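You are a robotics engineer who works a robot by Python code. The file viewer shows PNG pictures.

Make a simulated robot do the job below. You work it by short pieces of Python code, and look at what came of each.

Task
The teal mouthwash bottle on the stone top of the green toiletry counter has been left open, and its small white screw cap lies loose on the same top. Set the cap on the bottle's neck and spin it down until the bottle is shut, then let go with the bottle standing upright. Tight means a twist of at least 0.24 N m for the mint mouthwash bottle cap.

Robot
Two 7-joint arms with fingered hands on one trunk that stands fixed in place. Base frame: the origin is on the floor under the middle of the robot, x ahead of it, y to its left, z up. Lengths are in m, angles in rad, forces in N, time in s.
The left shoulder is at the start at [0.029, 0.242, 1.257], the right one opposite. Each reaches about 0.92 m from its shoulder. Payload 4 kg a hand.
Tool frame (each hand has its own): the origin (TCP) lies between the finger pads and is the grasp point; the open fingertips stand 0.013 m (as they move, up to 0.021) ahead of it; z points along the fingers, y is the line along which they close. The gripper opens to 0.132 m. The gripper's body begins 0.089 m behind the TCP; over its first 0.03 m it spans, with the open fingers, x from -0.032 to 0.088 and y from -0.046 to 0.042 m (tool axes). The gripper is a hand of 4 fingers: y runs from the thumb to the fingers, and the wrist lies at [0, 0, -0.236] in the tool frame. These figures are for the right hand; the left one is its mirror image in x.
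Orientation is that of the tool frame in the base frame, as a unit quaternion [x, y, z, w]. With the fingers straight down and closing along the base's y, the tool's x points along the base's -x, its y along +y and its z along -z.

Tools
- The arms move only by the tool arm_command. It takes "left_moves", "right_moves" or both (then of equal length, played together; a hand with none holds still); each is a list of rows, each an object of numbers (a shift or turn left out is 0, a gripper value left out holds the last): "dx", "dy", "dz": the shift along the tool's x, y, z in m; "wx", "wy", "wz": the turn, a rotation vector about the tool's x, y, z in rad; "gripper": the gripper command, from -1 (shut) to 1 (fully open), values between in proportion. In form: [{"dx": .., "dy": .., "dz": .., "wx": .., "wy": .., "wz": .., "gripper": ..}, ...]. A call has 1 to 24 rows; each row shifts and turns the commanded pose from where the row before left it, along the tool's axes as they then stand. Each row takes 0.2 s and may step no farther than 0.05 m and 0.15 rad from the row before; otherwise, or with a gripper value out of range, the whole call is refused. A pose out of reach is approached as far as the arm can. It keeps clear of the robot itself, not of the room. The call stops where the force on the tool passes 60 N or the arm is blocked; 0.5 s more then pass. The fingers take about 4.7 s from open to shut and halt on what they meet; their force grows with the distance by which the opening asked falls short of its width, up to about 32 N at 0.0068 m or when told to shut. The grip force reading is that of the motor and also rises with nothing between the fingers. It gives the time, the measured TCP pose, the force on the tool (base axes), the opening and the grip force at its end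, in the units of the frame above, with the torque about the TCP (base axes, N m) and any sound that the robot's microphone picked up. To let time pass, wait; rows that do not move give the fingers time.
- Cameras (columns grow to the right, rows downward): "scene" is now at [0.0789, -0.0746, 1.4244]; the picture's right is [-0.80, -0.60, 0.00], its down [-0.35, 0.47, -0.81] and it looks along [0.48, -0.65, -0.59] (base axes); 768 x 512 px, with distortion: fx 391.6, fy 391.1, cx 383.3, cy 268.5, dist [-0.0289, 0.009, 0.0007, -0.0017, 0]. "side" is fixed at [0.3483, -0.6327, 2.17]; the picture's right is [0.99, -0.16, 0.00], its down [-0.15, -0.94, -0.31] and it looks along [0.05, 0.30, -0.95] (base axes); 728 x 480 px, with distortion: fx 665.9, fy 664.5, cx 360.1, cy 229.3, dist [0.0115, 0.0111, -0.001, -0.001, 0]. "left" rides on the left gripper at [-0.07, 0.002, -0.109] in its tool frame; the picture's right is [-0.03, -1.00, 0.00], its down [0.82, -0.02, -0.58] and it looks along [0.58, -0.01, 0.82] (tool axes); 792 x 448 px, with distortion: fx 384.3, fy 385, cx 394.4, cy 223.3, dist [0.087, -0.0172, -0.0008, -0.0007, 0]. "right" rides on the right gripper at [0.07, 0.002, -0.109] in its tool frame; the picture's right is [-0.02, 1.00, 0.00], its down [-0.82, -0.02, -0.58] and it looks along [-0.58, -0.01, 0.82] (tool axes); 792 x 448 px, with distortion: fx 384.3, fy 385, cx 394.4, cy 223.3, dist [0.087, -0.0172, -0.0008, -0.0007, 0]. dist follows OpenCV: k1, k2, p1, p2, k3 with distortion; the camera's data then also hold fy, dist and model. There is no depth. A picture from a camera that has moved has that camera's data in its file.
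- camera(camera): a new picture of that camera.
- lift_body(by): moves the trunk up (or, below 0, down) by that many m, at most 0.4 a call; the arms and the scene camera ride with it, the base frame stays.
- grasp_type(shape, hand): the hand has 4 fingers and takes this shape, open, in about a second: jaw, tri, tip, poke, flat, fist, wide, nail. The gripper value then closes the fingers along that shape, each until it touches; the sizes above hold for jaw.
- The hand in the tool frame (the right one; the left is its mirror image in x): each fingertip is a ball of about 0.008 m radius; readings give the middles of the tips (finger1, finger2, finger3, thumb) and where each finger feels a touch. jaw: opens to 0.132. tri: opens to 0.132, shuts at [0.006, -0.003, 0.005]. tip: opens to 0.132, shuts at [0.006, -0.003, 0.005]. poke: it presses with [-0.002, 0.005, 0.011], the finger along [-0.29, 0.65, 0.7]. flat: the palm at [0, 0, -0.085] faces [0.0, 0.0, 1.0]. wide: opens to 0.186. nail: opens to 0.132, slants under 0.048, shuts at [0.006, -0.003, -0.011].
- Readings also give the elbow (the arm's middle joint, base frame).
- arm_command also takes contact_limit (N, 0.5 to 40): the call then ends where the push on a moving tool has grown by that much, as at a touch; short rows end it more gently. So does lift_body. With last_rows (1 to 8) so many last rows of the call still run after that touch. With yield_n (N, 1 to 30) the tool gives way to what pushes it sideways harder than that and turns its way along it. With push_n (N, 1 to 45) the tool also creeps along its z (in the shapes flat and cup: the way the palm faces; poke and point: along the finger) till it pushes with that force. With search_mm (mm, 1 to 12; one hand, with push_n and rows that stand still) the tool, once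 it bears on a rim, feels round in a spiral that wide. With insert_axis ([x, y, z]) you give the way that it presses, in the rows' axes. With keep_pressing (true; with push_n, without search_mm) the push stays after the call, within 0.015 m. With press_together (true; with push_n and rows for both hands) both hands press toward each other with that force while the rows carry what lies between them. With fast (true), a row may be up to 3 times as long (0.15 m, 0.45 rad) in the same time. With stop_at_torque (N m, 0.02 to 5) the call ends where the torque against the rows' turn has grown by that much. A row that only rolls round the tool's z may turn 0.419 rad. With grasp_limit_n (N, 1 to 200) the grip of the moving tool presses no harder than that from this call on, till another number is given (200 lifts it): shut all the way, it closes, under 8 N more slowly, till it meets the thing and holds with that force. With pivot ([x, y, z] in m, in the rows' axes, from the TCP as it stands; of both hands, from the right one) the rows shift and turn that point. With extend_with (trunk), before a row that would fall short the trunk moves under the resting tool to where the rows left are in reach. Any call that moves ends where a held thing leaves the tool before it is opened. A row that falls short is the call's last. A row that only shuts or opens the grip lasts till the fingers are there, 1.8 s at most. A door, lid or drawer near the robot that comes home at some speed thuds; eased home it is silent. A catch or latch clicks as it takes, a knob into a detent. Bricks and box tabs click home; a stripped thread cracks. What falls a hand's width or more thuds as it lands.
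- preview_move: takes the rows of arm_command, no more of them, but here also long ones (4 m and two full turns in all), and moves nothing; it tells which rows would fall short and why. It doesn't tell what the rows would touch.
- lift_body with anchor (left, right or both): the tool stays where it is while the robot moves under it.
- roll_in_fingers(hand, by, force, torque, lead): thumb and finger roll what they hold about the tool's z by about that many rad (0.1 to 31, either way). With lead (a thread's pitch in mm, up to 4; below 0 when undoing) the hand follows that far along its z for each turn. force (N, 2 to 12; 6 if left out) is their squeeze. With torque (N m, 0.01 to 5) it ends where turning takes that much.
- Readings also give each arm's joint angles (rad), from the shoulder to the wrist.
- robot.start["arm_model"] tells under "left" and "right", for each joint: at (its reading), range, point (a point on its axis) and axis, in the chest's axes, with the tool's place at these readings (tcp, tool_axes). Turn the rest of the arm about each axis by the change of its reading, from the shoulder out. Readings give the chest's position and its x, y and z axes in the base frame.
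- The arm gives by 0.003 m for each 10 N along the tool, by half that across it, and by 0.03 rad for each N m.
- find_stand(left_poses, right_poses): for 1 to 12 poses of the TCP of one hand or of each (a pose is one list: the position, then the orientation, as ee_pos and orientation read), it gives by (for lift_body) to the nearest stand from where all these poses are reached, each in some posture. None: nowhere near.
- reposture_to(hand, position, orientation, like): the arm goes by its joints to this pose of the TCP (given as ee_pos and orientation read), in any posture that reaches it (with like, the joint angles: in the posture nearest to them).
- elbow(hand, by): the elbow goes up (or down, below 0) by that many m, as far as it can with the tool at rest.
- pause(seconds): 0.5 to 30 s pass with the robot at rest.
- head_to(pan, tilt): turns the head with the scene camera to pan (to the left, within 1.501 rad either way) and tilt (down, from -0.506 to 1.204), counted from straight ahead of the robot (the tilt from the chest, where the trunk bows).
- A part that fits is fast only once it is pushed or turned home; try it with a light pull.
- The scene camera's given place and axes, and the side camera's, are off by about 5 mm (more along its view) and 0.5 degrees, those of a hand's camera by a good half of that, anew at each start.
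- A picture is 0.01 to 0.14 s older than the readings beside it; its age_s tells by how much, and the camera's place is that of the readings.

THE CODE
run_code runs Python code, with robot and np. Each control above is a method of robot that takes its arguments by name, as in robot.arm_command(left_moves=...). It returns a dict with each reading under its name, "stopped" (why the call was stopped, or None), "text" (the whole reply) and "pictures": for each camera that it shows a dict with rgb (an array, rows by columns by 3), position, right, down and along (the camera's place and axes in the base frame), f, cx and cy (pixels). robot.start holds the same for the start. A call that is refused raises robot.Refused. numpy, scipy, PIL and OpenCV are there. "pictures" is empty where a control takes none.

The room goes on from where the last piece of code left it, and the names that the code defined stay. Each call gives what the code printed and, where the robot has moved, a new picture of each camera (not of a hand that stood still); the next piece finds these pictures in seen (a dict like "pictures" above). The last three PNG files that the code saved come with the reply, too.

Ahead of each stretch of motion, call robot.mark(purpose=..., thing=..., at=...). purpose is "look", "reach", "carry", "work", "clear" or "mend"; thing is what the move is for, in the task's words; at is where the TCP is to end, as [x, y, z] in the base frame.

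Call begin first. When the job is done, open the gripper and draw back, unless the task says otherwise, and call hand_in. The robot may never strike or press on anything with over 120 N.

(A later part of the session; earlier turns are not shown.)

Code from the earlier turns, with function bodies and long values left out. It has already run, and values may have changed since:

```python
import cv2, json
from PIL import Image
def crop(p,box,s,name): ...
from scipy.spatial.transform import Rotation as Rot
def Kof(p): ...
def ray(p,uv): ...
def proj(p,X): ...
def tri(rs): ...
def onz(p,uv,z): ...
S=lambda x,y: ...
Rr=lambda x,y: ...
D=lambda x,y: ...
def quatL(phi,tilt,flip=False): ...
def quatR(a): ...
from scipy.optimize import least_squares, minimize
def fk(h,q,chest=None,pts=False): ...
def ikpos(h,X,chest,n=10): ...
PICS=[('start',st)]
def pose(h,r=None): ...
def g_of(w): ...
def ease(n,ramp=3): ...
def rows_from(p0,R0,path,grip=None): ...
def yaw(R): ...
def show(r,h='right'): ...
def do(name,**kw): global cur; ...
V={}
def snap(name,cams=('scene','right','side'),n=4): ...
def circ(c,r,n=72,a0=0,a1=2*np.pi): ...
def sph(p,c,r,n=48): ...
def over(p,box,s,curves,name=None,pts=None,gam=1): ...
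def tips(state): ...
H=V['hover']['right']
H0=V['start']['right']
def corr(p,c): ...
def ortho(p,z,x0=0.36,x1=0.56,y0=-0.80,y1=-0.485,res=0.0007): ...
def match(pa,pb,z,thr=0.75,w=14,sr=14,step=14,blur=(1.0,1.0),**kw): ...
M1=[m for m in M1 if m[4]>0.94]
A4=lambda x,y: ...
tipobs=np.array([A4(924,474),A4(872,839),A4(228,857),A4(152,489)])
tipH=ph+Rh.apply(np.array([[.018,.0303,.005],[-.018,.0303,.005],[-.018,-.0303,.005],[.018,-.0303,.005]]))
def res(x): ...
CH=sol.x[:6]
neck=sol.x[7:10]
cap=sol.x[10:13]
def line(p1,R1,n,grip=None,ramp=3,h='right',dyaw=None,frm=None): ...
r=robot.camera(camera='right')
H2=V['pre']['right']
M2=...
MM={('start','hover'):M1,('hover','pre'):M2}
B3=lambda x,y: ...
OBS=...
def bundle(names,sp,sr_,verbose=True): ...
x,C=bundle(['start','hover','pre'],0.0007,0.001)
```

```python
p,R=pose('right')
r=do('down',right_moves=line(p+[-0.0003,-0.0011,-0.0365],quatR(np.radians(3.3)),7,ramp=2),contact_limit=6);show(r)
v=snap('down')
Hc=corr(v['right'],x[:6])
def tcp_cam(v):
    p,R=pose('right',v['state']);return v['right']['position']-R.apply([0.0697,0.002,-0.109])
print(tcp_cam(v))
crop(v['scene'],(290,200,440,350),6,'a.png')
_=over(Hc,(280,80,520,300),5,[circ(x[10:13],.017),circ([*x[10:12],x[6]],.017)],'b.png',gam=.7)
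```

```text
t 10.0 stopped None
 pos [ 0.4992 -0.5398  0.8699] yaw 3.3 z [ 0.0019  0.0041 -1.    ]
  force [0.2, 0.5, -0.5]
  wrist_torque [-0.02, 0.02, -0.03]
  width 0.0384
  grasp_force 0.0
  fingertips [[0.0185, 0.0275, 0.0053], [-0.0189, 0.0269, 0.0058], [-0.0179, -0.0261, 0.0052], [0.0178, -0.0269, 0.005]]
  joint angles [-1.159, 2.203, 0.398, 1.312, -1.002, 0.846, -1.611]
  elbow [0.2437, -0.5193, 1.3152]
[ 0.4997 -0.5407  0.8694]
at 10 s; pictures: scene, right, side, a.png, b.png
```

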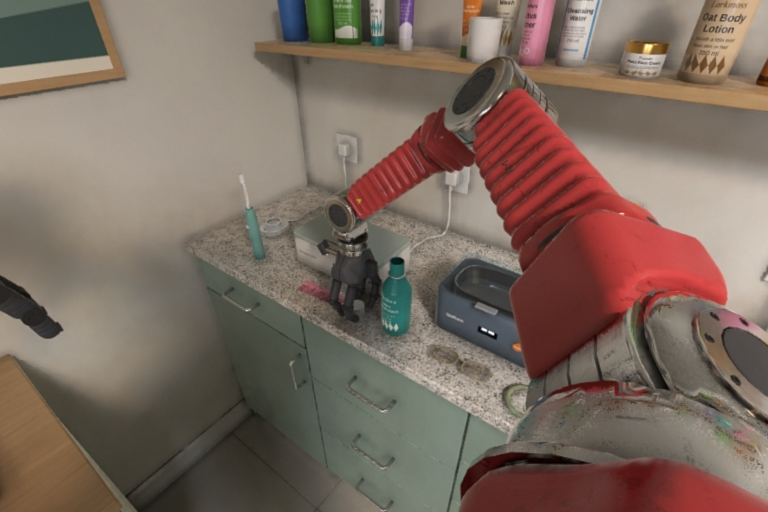

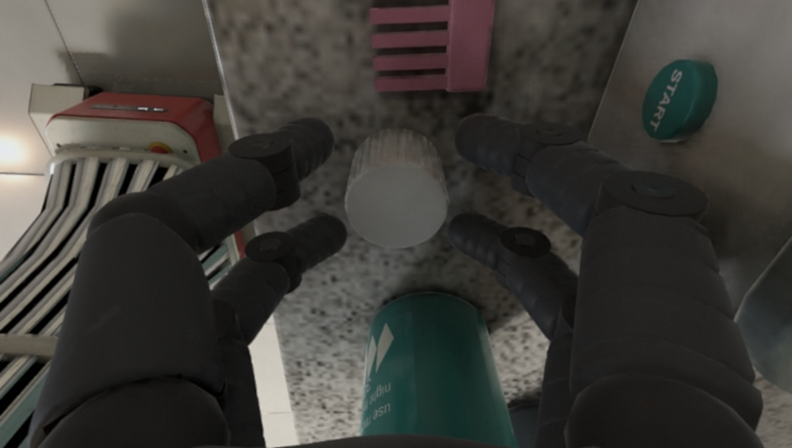

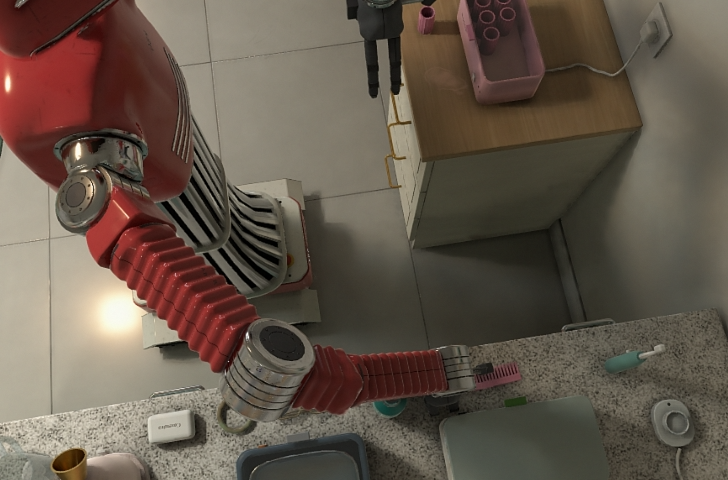

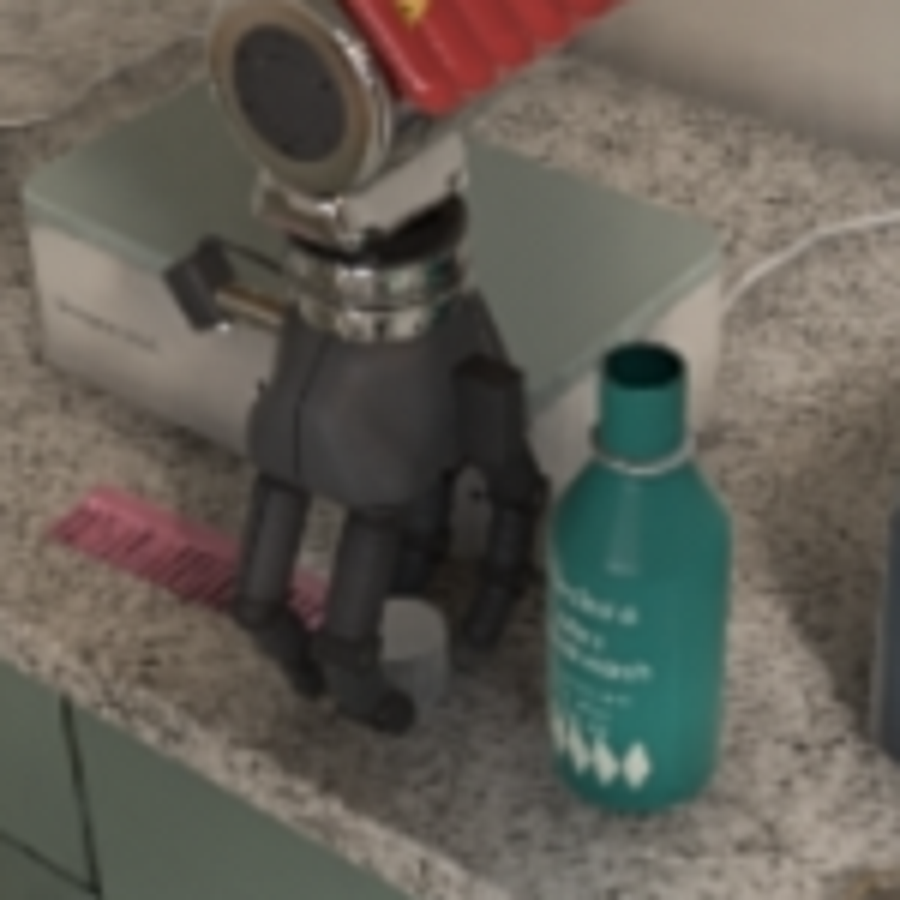

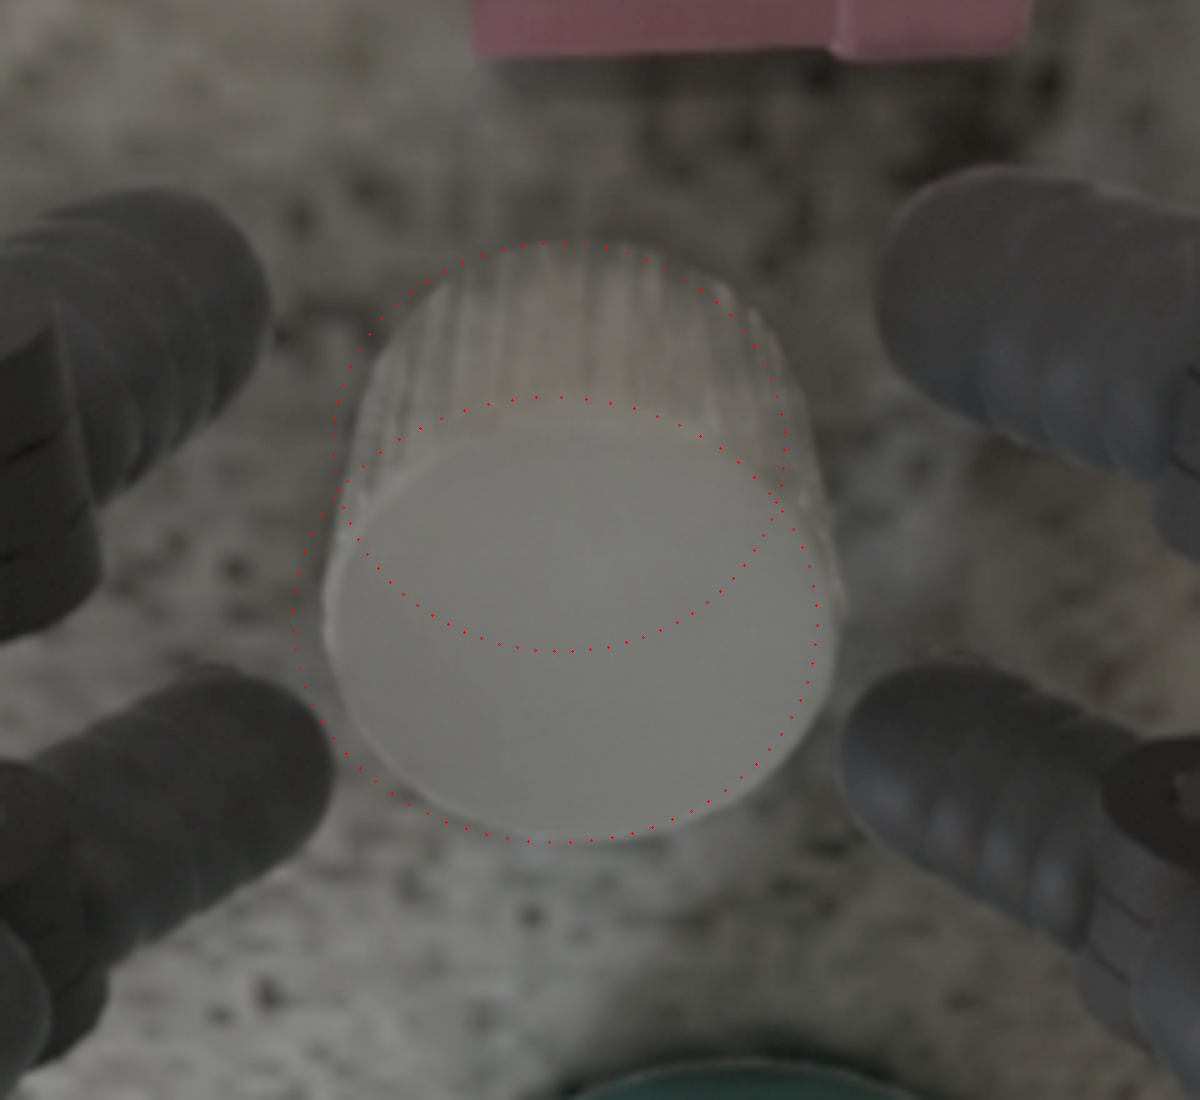

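```python
r=do('grip',right_moves=[{'gripper':-1}],grasp_limit_n=20);print(r['text'])
v=snap('grip')
crop(v['scene'],(290,200,440,350),6,'a.png')
_=over(v['right'],(280,80,520,300),5,[],'b.png',gam=.7)
```

```text
clock: 12.0
left_ee_pos: [0.4709, -0.011, 1.1996]
left_orientation: [0.0, 1.0, 0.0, -0.001]
left_force: [-0.6, 0.2, -0.3]
left_mean force: [0.02, 0.01, 0.1]
left_wrist_torque: [0.02, 0.0, 0.01]
left_width: 0.1319
left_grasp_force: 0.0
left_shape: jaw
left_fingertips: [[-0.0168, 0.0738, 0.0049], [0.0175, 0.0737, 0.0049], [0.0185, -0.0736, 0.0051], [-0.0183, -0.074, 0.0056]]
left_joint angles: [1.7, 0.171, -1.176, 1.501, -1.497, 1.984, -0.206]
left_elbow: [0.3793, 0.2749, 1.3025]
right_ee_pos: [0.499, -0.5399, 0.8701]
right_orientation: [1.0, 0.029, 0.001, -0.002]
right_force: [1.1, 0.4, 0.3]
right_mean force: [0.11, 0.11, 0.1]
right_wrist_torque: [-0.01, 0.01, 0.0]
right_width: 0.0091
right_grasp_force: 14.7
right_shape: jaw
right_fingertips: [[0.0182, 0.0121, 0.0049], [-0.018, 0.0121, 0.0037], [-0.0172, -0.0103, 0.0045], [0.0184, -0.0082, 0.0041]]
right_touch: [[0.0137, 0.0095, 0.0042], [-0.0137, 0.0099, 0.0048], [-0.0154, -0.0079, 0.0034], [0.0141, -0.0048, 0.0043]]
right_joint angles: [-1.157, 2.203, 0.398, 1.314, -1.002, 0.846, -1.611]
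right_elbow: [0.2437, -0.5193, 1.3152]
right joints allow a turn about the tool's z of: [5.061, -1.396]
trunk travel left (down, up): [-0.483, 0.272]
chest position: [0.0097, -0.0008, 1.2561]
chest axes: [[0.9994, 0.0, -0.0343], [0.0, 1.0, 0.0001], [0.0343, -0.0001, 0.9994]]
head pan, tilt: [-0.93, 0.628]
at 12 s; pictures: scene, right, side, a.png, b.png
```

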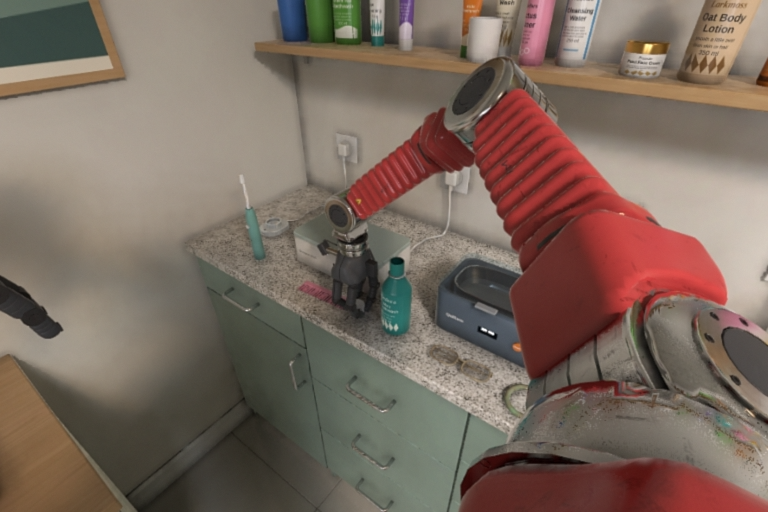

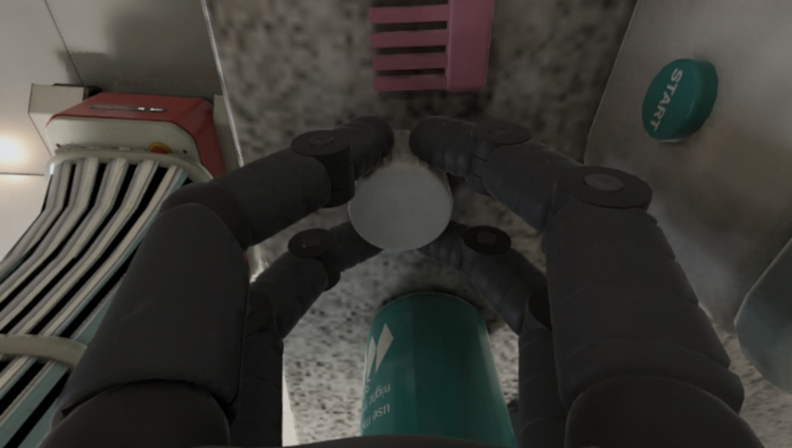

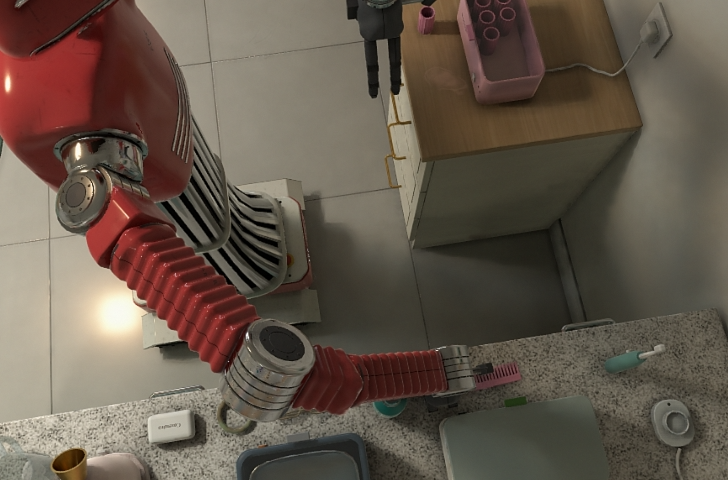

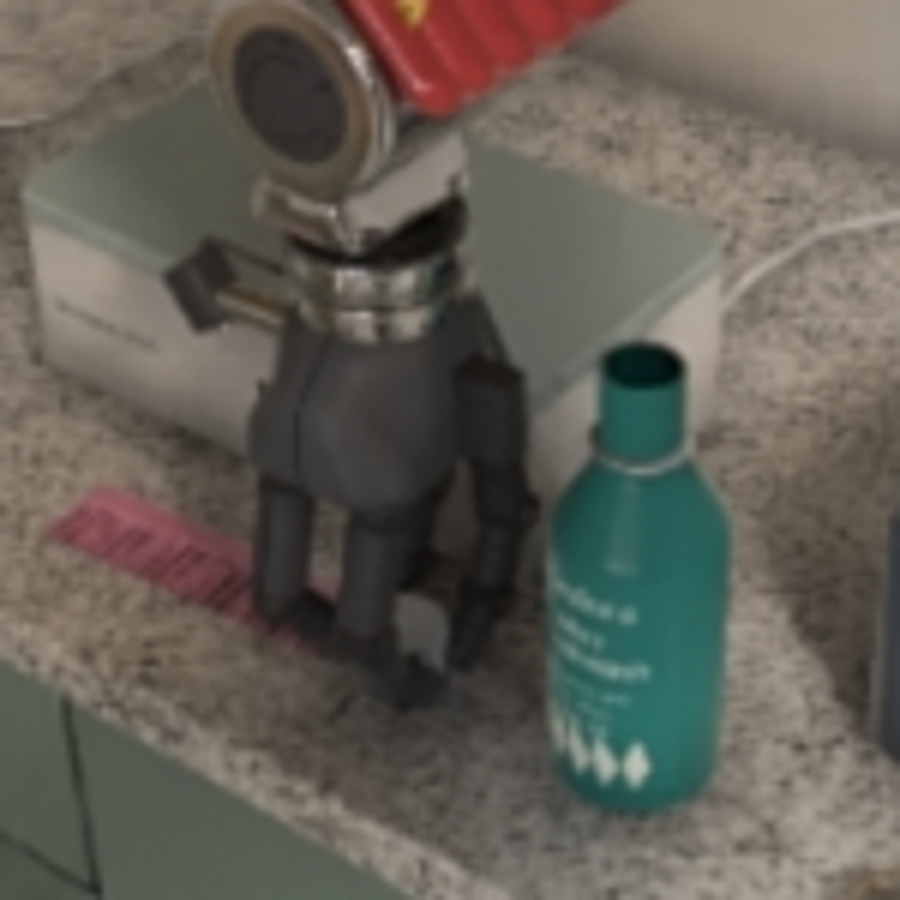

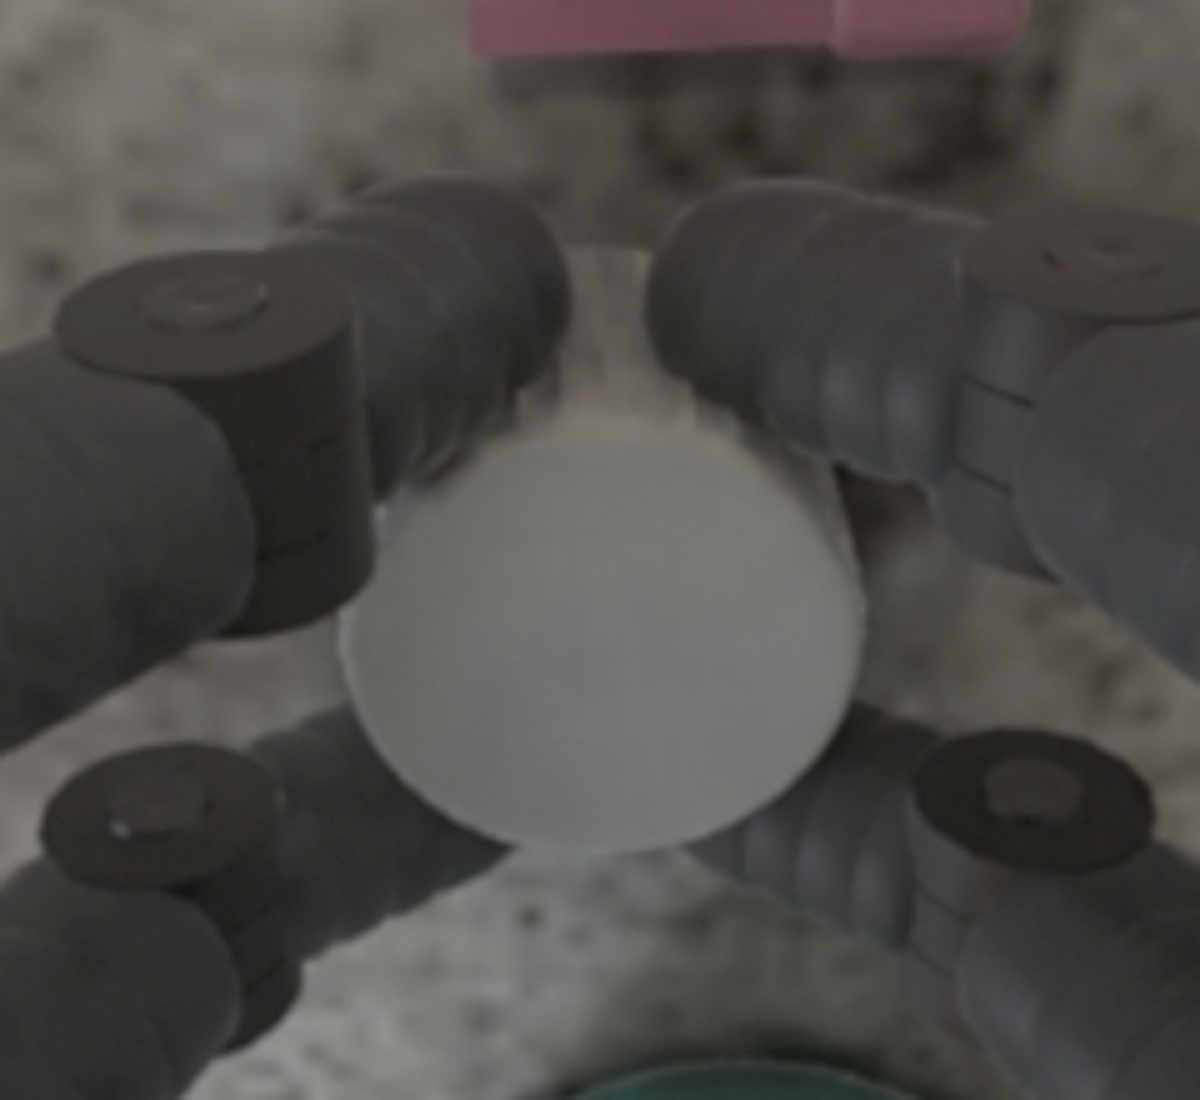

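```python
from scipy.interpolate import BSpline
def curve(ctrl,s):
    ctrl=np.array(ctrl);n=len(ctrl);k=min(3,n-1)
    t=np.r_[[0]*k,np.linspace(0,1,n-k+1),[1]*k];u=np.linspace(0,1,500);X=BSpline(t,ctrl,k)(u)
    L=np.r_[0,np.cumsum(np.linalg.norm(np.diff(X,axis=0),axis=1))];L/=L[-1]
    return np.stack([np.interp(s,L,X[:,i]) for i in range(3)],1)
p,R=pose('right');p=np.array([0.4998,-0.5393,0.870])
a1=np.radians(78);R1=quatR(a1)
tgt=np.array([0.4086,-0.558,1.056])-R1.apply([-0.0005,0.0015,0])
s=ease(22,3)
X=curve([p,p+[0,0.004,0.07],p+[0,0.004,0.15],[0.49,-0.54,1.075],[0.425,-0.555,1.08],tgt],s)
a0=yaw(R);u=np.r_[np.zeros(8),ease(14,3)]
tl=(quatR(a0).inv()*R).as_rotvec()
path=[(X[i],quatR(a0+(a1-a0)*u[i])*Rot.from_rotvec(tl*(1-u[i]))) for i in range(22)]
rows=rows_from(p,R,path);print(X[8:],max(abs(r['wz']) for r in rows))
t=robot.preview_move(right_moves=rows)['text'];print(t)
if t.startswith('every'):
    robot.mark(purpose='carry',thing='white screw cap',at=[0.409,-0.558,1.02])
    r=do('above',right_moves=rows);show(r);print([l for l in r['text'].split('\n') if 'allow' in l or 'touch' in l])
    v=snap('above');print(tcp_cam(v),tgt)
    crop(v['scene'],(350,190,450,345),8,'a.png')
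    _=over(v['right'],(250,0,550,280),4,[],'b.png',gam=.7)
```

```text
[[ 0.4992 -0.5357  0.9811]
 [ 0.4988 -0.5358  0.996 ]
 [ 0.4981 -0.5361  1.0108]
 [ 0.4969 -0.5367  1.0255]
 [ 0.4944 -0.5376  1.0401]
 [ 0.489  -0.5393  1.0537]
 [ 0.4793 -0.542   1.0645]
 [ 0.4665 -0.5452  1.0712]
 [ 0.4524 -0.5485  1.0743]
 [ 0.438  -0.5517  1.0741]
 [ 0.4241 -0.5545  1.0699]
 [ 0.4148 -0.5561  1.064 ]
 [ 0.4095 -0.5569  1.0589]
 [ 0.4072 -0.5572  1.056 ]] 0.11848842237743355
every row is in reach
right fingertips at the last pose, as now bent (base frame): [[0.424, -0.542, 1.052], [0.416, -0.577, 1.052], [0.394, -0.573, 1.052], [0.404, -0.537, 1.052]]
t 16.9 stopped None
 pos [ 0.4089 -0.5574  1.057 ] yaw 78.1 z [-0.0016 -0.0013 -1.    ]
  force [-0.6, 0.2, 0.6]
  wrist_torque [-0.01, -0.04, -0.03]
  width 0.0069
  grasp_force 13.9
  fingertips [[0.0176, 0.011, 0.0044], [-0.018, 0.0121, 0.0037], [-0.0185, -0.0119, 0.0046], [0.0201, -0.0047, 0.0027]]
  joint angles [-0.276, 1.799, 0.215, 1.705, -1.368, 1.443, -2.752]
  elbow [0.0859, -0.5899, 1.3318]
['right_touch: [[0.0137, 0.0079, 0.004], [-0.0145, 0.0091, 0.0038], [-0.0152, -0.0087, 0.0042], [0.015, -0.0031, 0.002]]', "right joints allow a turn about the tool's z of: [6.283, -0.175]"]
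[ 0.4079 -0.5568  1.0556] [ 0.4072 -0.5572  1.056 ]
at 17 s; pictures: scene, right, side, a.png, b.png
```

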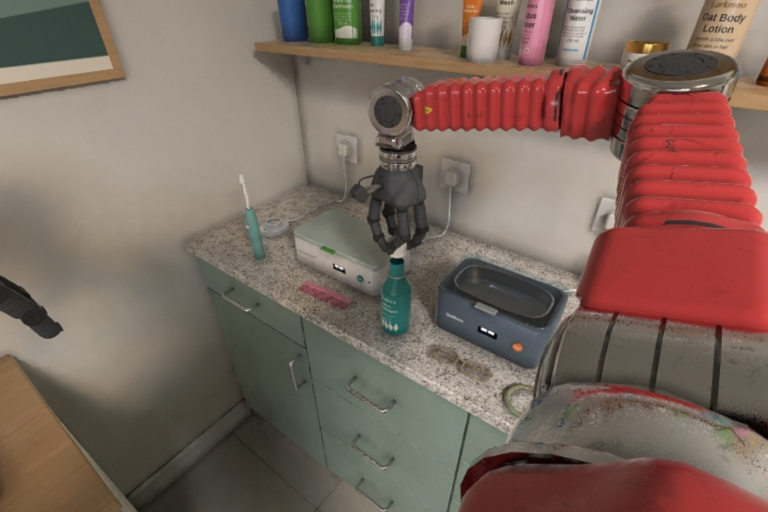

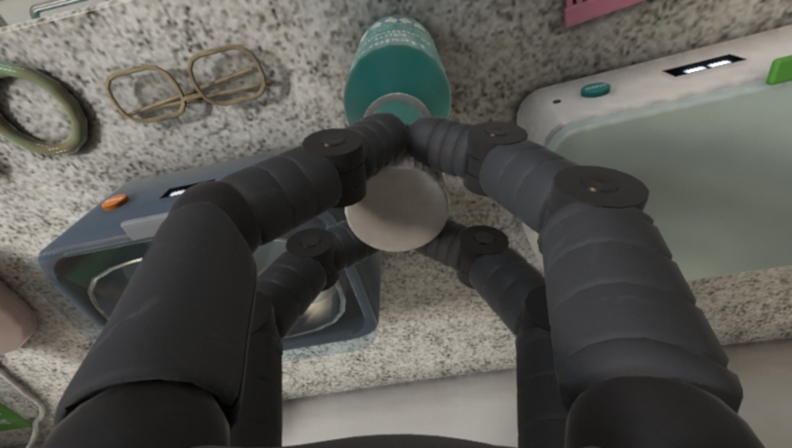

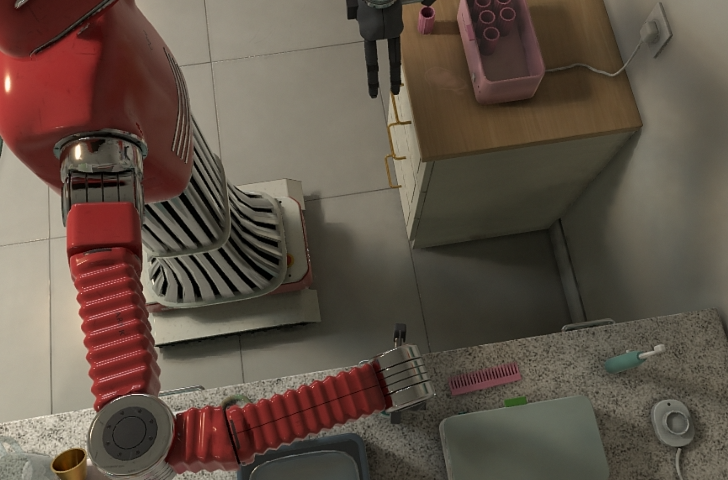

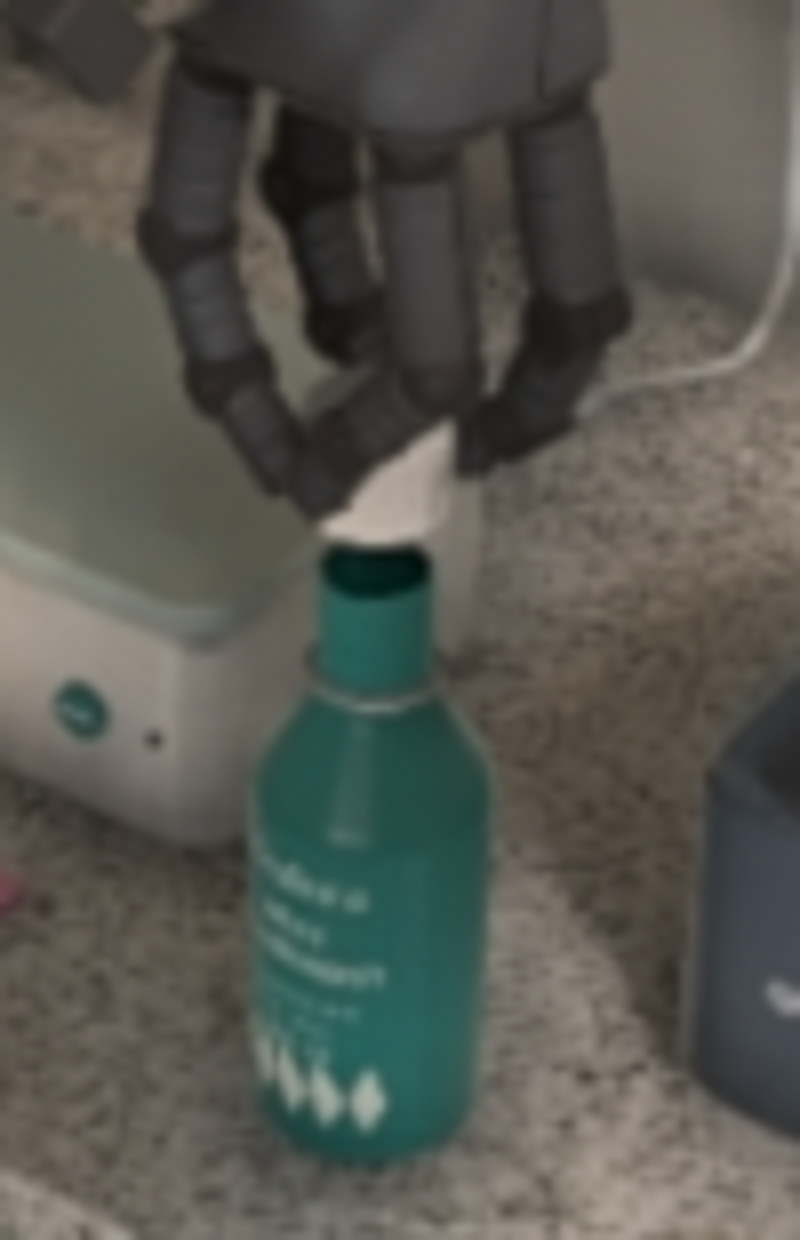

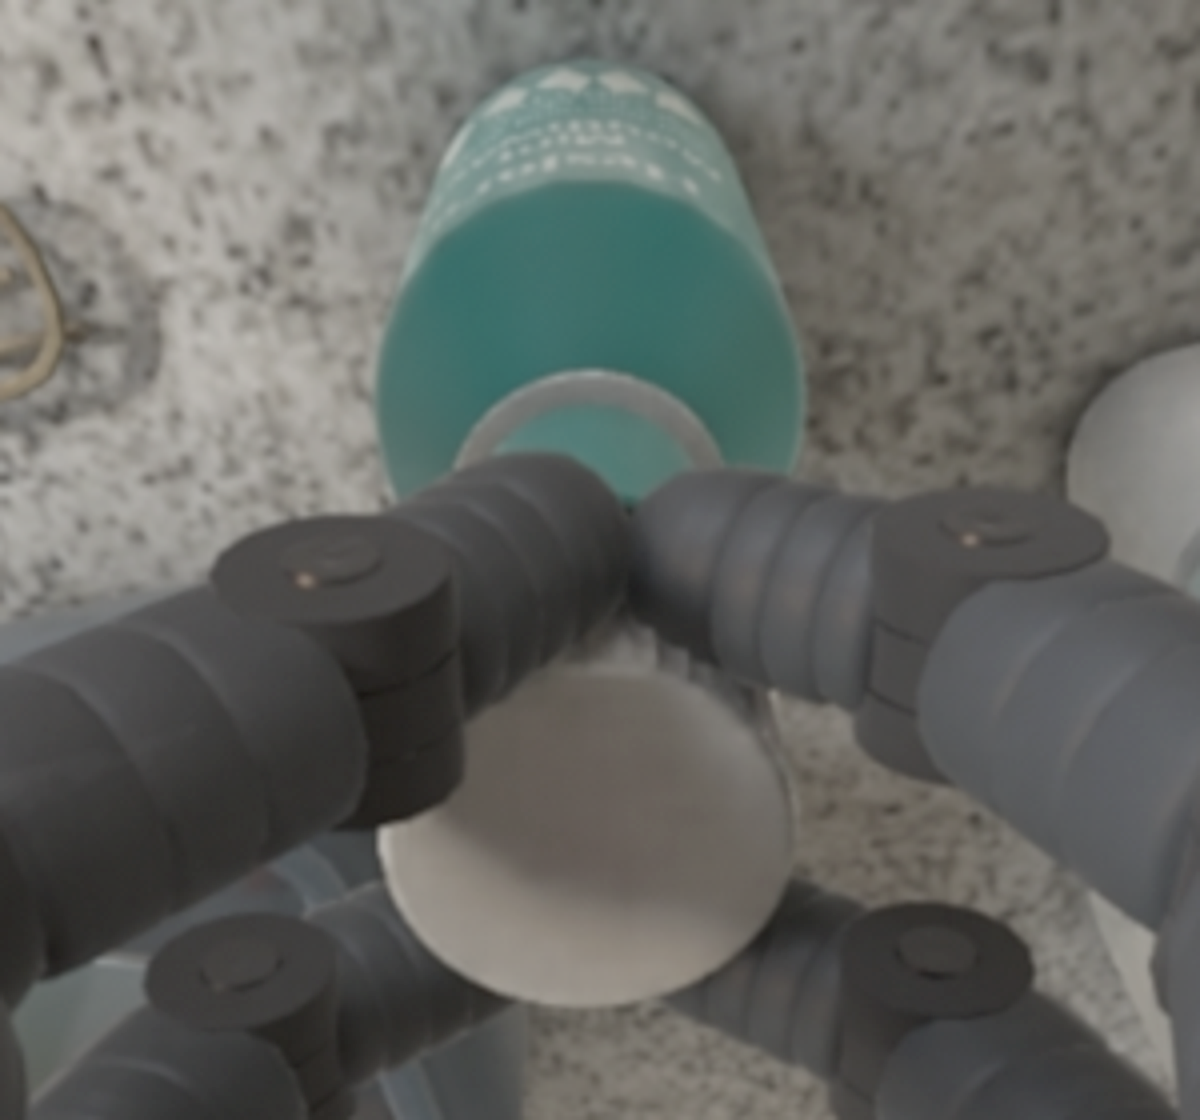

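```python
from scipy.ndimage import map_coordinates, gaussian_filter
CH=x[:6]
def toolcam():
    p=dict(V['hover']['right']);al=np.array([-0.577,-0.014,0.8166]);ri=np.array([-0.0235,0.9997,0.0005]);al/=np.linalg.norm(al);ri-=al*(al@ri);ri/=np.linalg.norm(ri)
    p.update(position=np.array([0.0696,0.002,-0.109]),along=al,right=ri,down=np.cross(al,ri));return corr(p,CH)
TC=toolcam()
def edges(img,uv,sr=4,sig=0.7):
    I=gaussian_filter(img.astype(float),(sig,sig,0));t=np.gradient(uv,axis=0);n=np.c_[t[:,1],-t[:,0]];n/=np.linalg.norm(n,axis=1)[:,None]
    d=np.arange(-sr,sr+.01,.1);out=[];w=[]
    for u,m in zip(uv,n):
        q=u+d[:,None]*m;pr=np.stack([map_coordinates(I[...,c],[q[:,1],q[:,0]],order=1) for c in range(3)],1)
        g=np.linalg.norm(np.gradient(gaussian_filter(pr,(4,0)),axis=0),axis=1);k=g.argmax();out.append(q[k]);w.append(g[k]*10 if 2<k<len(d)-3 else 0)
    return np.array(out),np.array(w)
def plane_hit(p,uv,c,n):
    a=cv2.undistortPoints(np.array(uv,float)[:,None],Kof(p),np.array(p['dist'],float))[:,0]
    d=np.c_[a,np.ones(len(a))]@np.stack([p['right'],p['down'],p['along']])
    return p['position']+d*(((c-p['position'])@n)/(d@n))[:,None]
def fitcap(name,c0,arc=(80,275),r=0.0168):
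    img=V[name]['right']['rgb']
    uv=proj(TC,circ(c0,r,60,np.radians(arc[0]),np.radians(arc[1])));e,w=edges(img,uv,3);e=e[w>2]
    def f(y):
        n=np.array([y[3],y[4],1]);X=plane_hit(TC,e,y[:3],n);return (np.linalg.norm(X-y[:3],axis=1)-r)*1e4
    s=least_squares(f,np.r_[c0,0,0],x_scale=[.001]*3+[.05]*2,loss='soft_l1')
    s2=least_squares(lambda y:f(np.r_[y,0,0]),c0,x_scale=.001,loss='soft_l1')
    print(name,len(e),s.x,round(s.cost,1),'| level',s2.x,round(s2.cost,1))
    q=dict(TC);q['rgb']=img
    return over(q,(330,110,470,270),4,[circ(s2.x,r),circ(s2.x+[0,0,.0245],r)],None,e,gam=.7),s2.x
ims=[];caps={}
for n,uv in(('down',(396.5,207.5)),('grip',(400,209)),('above',(396.5,210.5))):
    c0=onz(TC,uv,-0.0062);im,caps[n]=fitcap(n,c0);ims.append(im)
Image.fromarray(np.hstack(ims)).save('a.png')
Ha=V['above']['right']
for n in('start','hover','pre'):
    MM[(n,'above')]=[m for m in match(corr(V[n]['right'],CH),corr(Ha,CH),0.851,x0=0.25,x1=0.56,y0=-0.80,y1=-0.475,res=0.0007,blur=(1,1)) if m[4]>.94];print(n,len(MM[(n,'above')]))
for n in('hover','pre','above'):
    MM[(n,'down')]=[m for m in match(corr(V[n]['right'],CH),corr(V['down']['right'],CH),0.851,x0=0.38,x1=0.56,y0=-0.62,y1=-0.475,res=0.0005,blur=(.8,1.4)) if m[4]>.94];print(n,len(MM[(n,'down')]))
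OBS['cap']['down']=proj(TC,caps['down'])[0];OBS['cap']['pre']=B3(598,483)
xb,C=bundle(['start','hover','pre','down','above'],0.0008,0.0012)
```

```text
down 60 [-0.0015  0.0007 -0.0046  0.038   0.0107] 31.1 | level [-0.0007  0.0008 -0.005 ] 35.5
grip 60 [ 0.0005  0.0021 -0.0076 -0.0211 -0.0152] 44.6 | level [ 0.0001  0.002  -0.0074] 47.4
above 60 [-0.0012  0.001  -0.0069  0.0345 -0.0195] 9.5 | level [-0.0004  0.0009 -0.0073] 15.8
start 30
hover 18
pre 6
hover 49
pre 73
above 9
cost 90.60552452797894 
cam [-0.      0.0027 -0.0015  0.0019 -0.0001  0.0032] zc 0.8501013021225025 neck [ 0.4084 -0.5585  1.0171] cap [ 0.5006 -0.5398  0.8772]
[[-0.0005 -0.0006 -0.0001  0.0008 -0.0001 -0.0011]
 [ 0.0003 -0.0002  0.0004  0.0003  0.0006  0.0005]
 [ 0.0002 -0.0011 -0.0002 -0.0004 -0.      0.0004]
 [-0.0013  0.0007 -0.0011 -0.0004  0.     -0.0017]
 [-0.0001 -0.0002 -0.0001  0.0002 -0.0008  0.0026]]
{'prior': 0.51, 'view': 0.78, 'tips': 0.74, ('start', 'hover'): 0.12, ('hover', 'pre'): 0.8, ('start', 'pre'): 0.26, ('start', 'above'): 0.4, ('hover', 'above'): 0.12, ('pre', 'above'): 0.38, ('hover', 'down'): 0.16, ('pre', 'down'): 2.72, ('above', 'down'): 0.35, 'neck': 0.08, 'cap': 1.0}
at 17 s; pictures: a.png
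```

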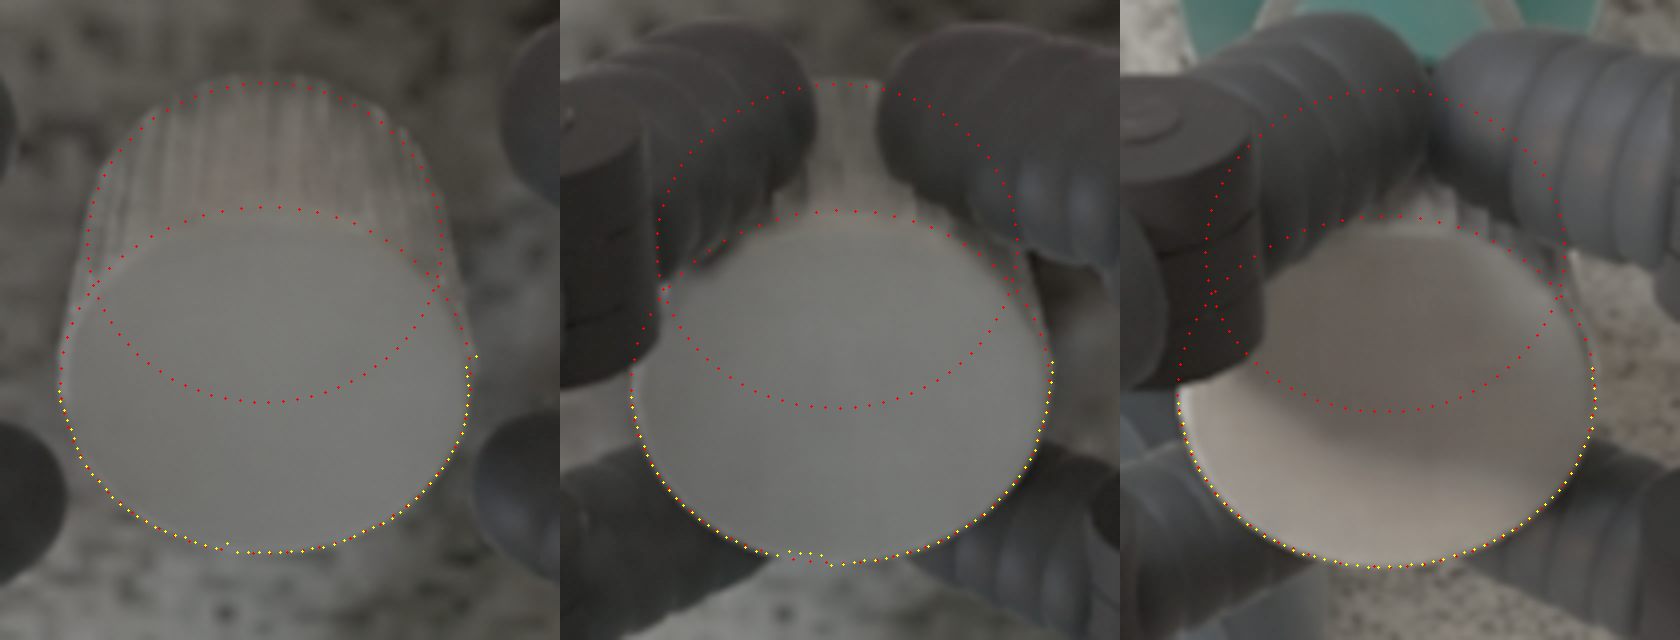

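```python
def to_tool(cam,X):
    Mw=np.stack([cam['right'],cam['down'],cam['along']]);Mt=np.stack([TC['right'],TC['down'],TC['along']])
    return TC['position']+(np.array(X)-cam['position'])@Mw.T@Mt
def to_world(cam,X):
    Mw=np.stack([cam['right'],cam['down'],cam['along']]);Mt=np.stack([TC['right'],TC['down'],TC['along']])
    return cam['position']+(np.array(X)-TC['position'])@Mt.T@Mw
neck=xb[7:10];zc=xb[6]
print('neck in tool',to_tool(C['above'],neck),'cap(down) in tool',to_tool(C['down'],xb[10:13]),'tcp',to_world(C['above'],[0,0,0]))
# ring, fitted over three views
E={};ims=[]
for n,arc in(('start',(70,200)),('hover',(-70,85)),('above',(25,130))):
    uv=proj(C[n],circ(neck-[0,0,.0275],.0172,40,*np.radians(arc)));e,w=edges(V[n]['right']['rgb'],uv,2.2);E[n]=e[w>2]
def f(y): return np.concatenate([(np.linalg.norm(plane_hit(C[n],E[n],y[:3],np.array([0,0,1.]))-y[:3],axis=1)-y[3])*3e3 for n in E])
s=least_squares(f,np.r_[neck-[0,0,.0275],.0172],x_scale=.001,loss='soft_l1');ring=s.x;print('ring',ring,s.cost,to_tool(C['above'],ring[:3]))
for n,box in(('start',(230,0,340,110)),('hover',(370,255,480,365)),('above',(343,40,453,150))):
    q=dict(C[n]);q['rgb']=V[n]['right']['rgb'];ims.append(over(q,box,5,[circ(ring[:3],ring[3]),circ(neck,.0138),circ([*neck[:2],zc+.106],.03)],None,E[n],.7))
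Image.fromarray(np.hstack(ims)).save('a.png')
capw=to_world(C['above'],[-0.0008,0.001,-0.0066]);print('cap top world',capw)
Sx=V['above']['scene']
def fs(c):
    q=corr(Sx,c);return np.r_[c[:3]/.005,c[3:]/.009,(proj(q,neck)[0]-S(537,166))/.2,(proj(q,xb[10:13])[0]-S(213,518))/.3]
CS=least_squares(fs,np.zeros(6),x_scale=.001).x;print(CS)
_=over(corr(Sx,CS),(378,228,418,288),18,[circ(capw,.0168),circ(capw-[0,0,.026],.0168),circ(neck,.0138),circ(ring[:3],ring[3])],'b.png',gam=.8)
```

```text
neck in tool [-0.002   0.0011  0.0389] cap(down) in tool [ 0.0004  0.0008 -0.0062] tcp [ 0.4078 -0.5562  1.056 ]
ring [ 0.4084 -0.5586  0.9891  0.0174] 43.883955944083986 [-0.002   0.0012  0.0669]
cap top world [ 0.4086 -0.5572  1.0626]
[ 0.0045  0.0012 -0.0036  0.0004 -0.0063  0.0159]
at 17 s; pictures: a.png, b.png
```

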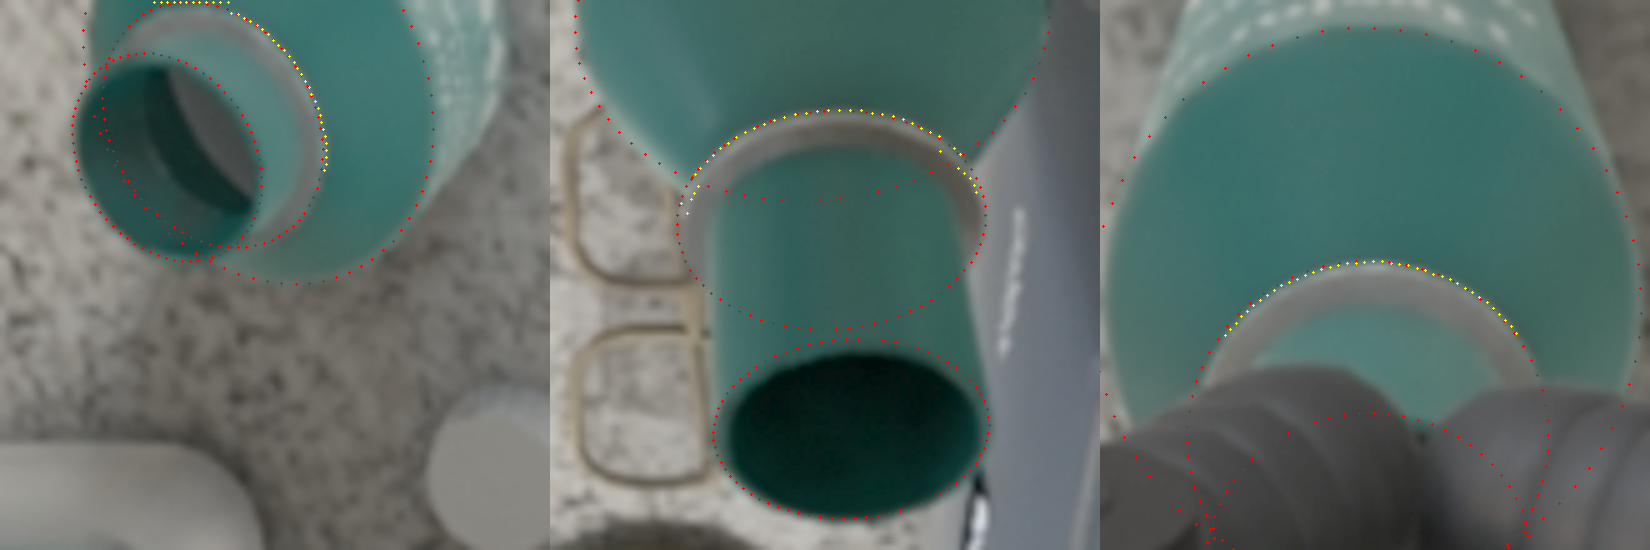

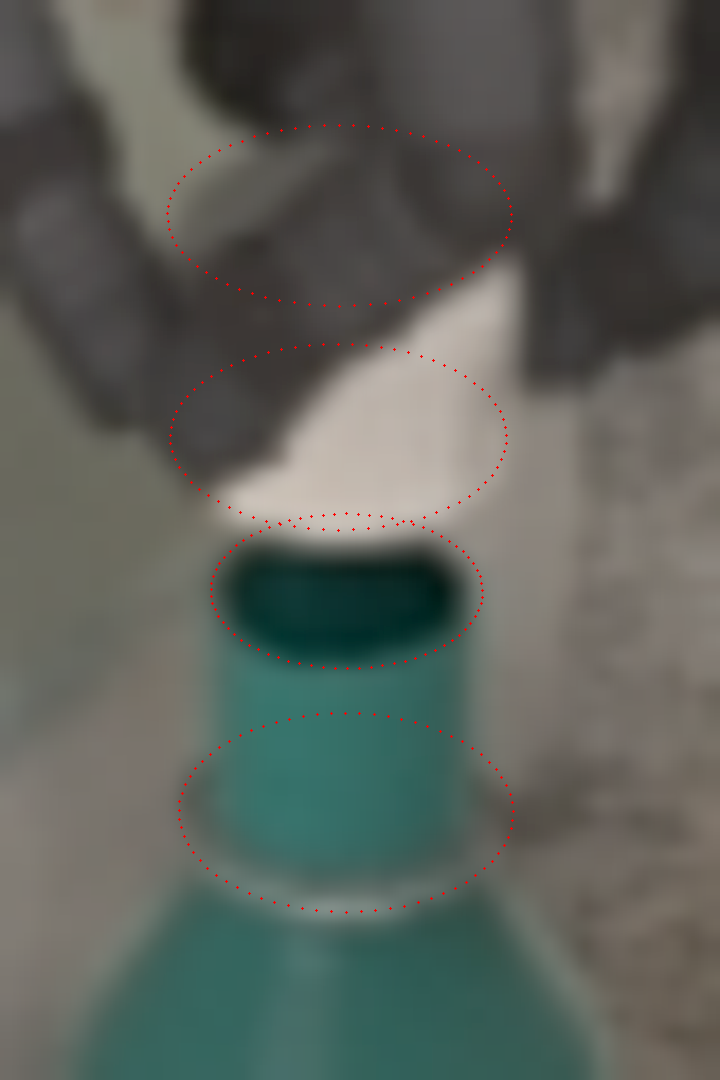

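```python
rows=[{'dx':-0.0003,'dz':0.003},{'dx':-0.0003,'dz':0.0045},{'dx':-0.0002,'dz':0.004},{'dz':0.003}]+[{'dz':0.0015}]*20
r=do('set',right_moves=rows,contact_limit=3);show(r);print([l for l in r['text'].split('\n') if not l.startswith(('left','chest','head','trunk'))][-5:])
v=snap('set');print(tcp_cam(v))
def look(v):
    a=over(v['scene'],(350,200,450,345),7,[]);b=over(V['start']['scene'],(350,200,450,345),7,[])
    Image.fromarray(np.hstack([a,b])).save('a.png')
    over(v['right'],(250,0,550,280),4,[],'b.png',gam=.7)
look(v)
```

```text
t 19.2 stopped stopped in row 9 (right hand): the force on the tool changed by as much as was asked; the commanded pose now lies on the row's line, as far along as the tool got
 pos [ 0.4091 -0.557   1.0372] yaw 78.1 z [-0.0031 -0.0025 -1.    ]
  force [0.2, -0.9, 0.7]
  wrist_torque [-0.01, 0.04, 0.02]
  width 0.0077
  grasp_force 18.3
  fingertips [[0.0175, 0.01, 0.003], [-0.0181, 0.0116, 0.0044], [-0.0185, -0.0119, 0.0046], [0.0209, -0.0028, 0.0012]]
  joint angles [-0.309, 1.791, 0.202, 1.71, -1.384, 1.401, -2.749]
  elbow [0.0854, -0.5871, 1.3258]
['right_touch: [[0.0149, 0.0082, 0.0048], [-0.0151, 0.0083, 0.0044], [-0.0156, -0.0099, 0.0049], [0.0169, -0.0022, 0.0012]]', 'right_joint angles: [-0.309, 1.791, 0.202, 1.71, -1.384, 1.401, -2.749]', 'right_elbow: [0.0854, -0.5871, 1.3258]', "right joints allow a turn about the tool's z of: [6.283, -0.175]", "stopped in row 9 (right hand): the force on the tool changed by as much as was asked; the commanded pose now lies on the row's line, as far along as the tool got"]
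[ 0.4079 -0.5562  1.0367]
at 19 s; pictures: scene, right, side, a.png, b.png
```

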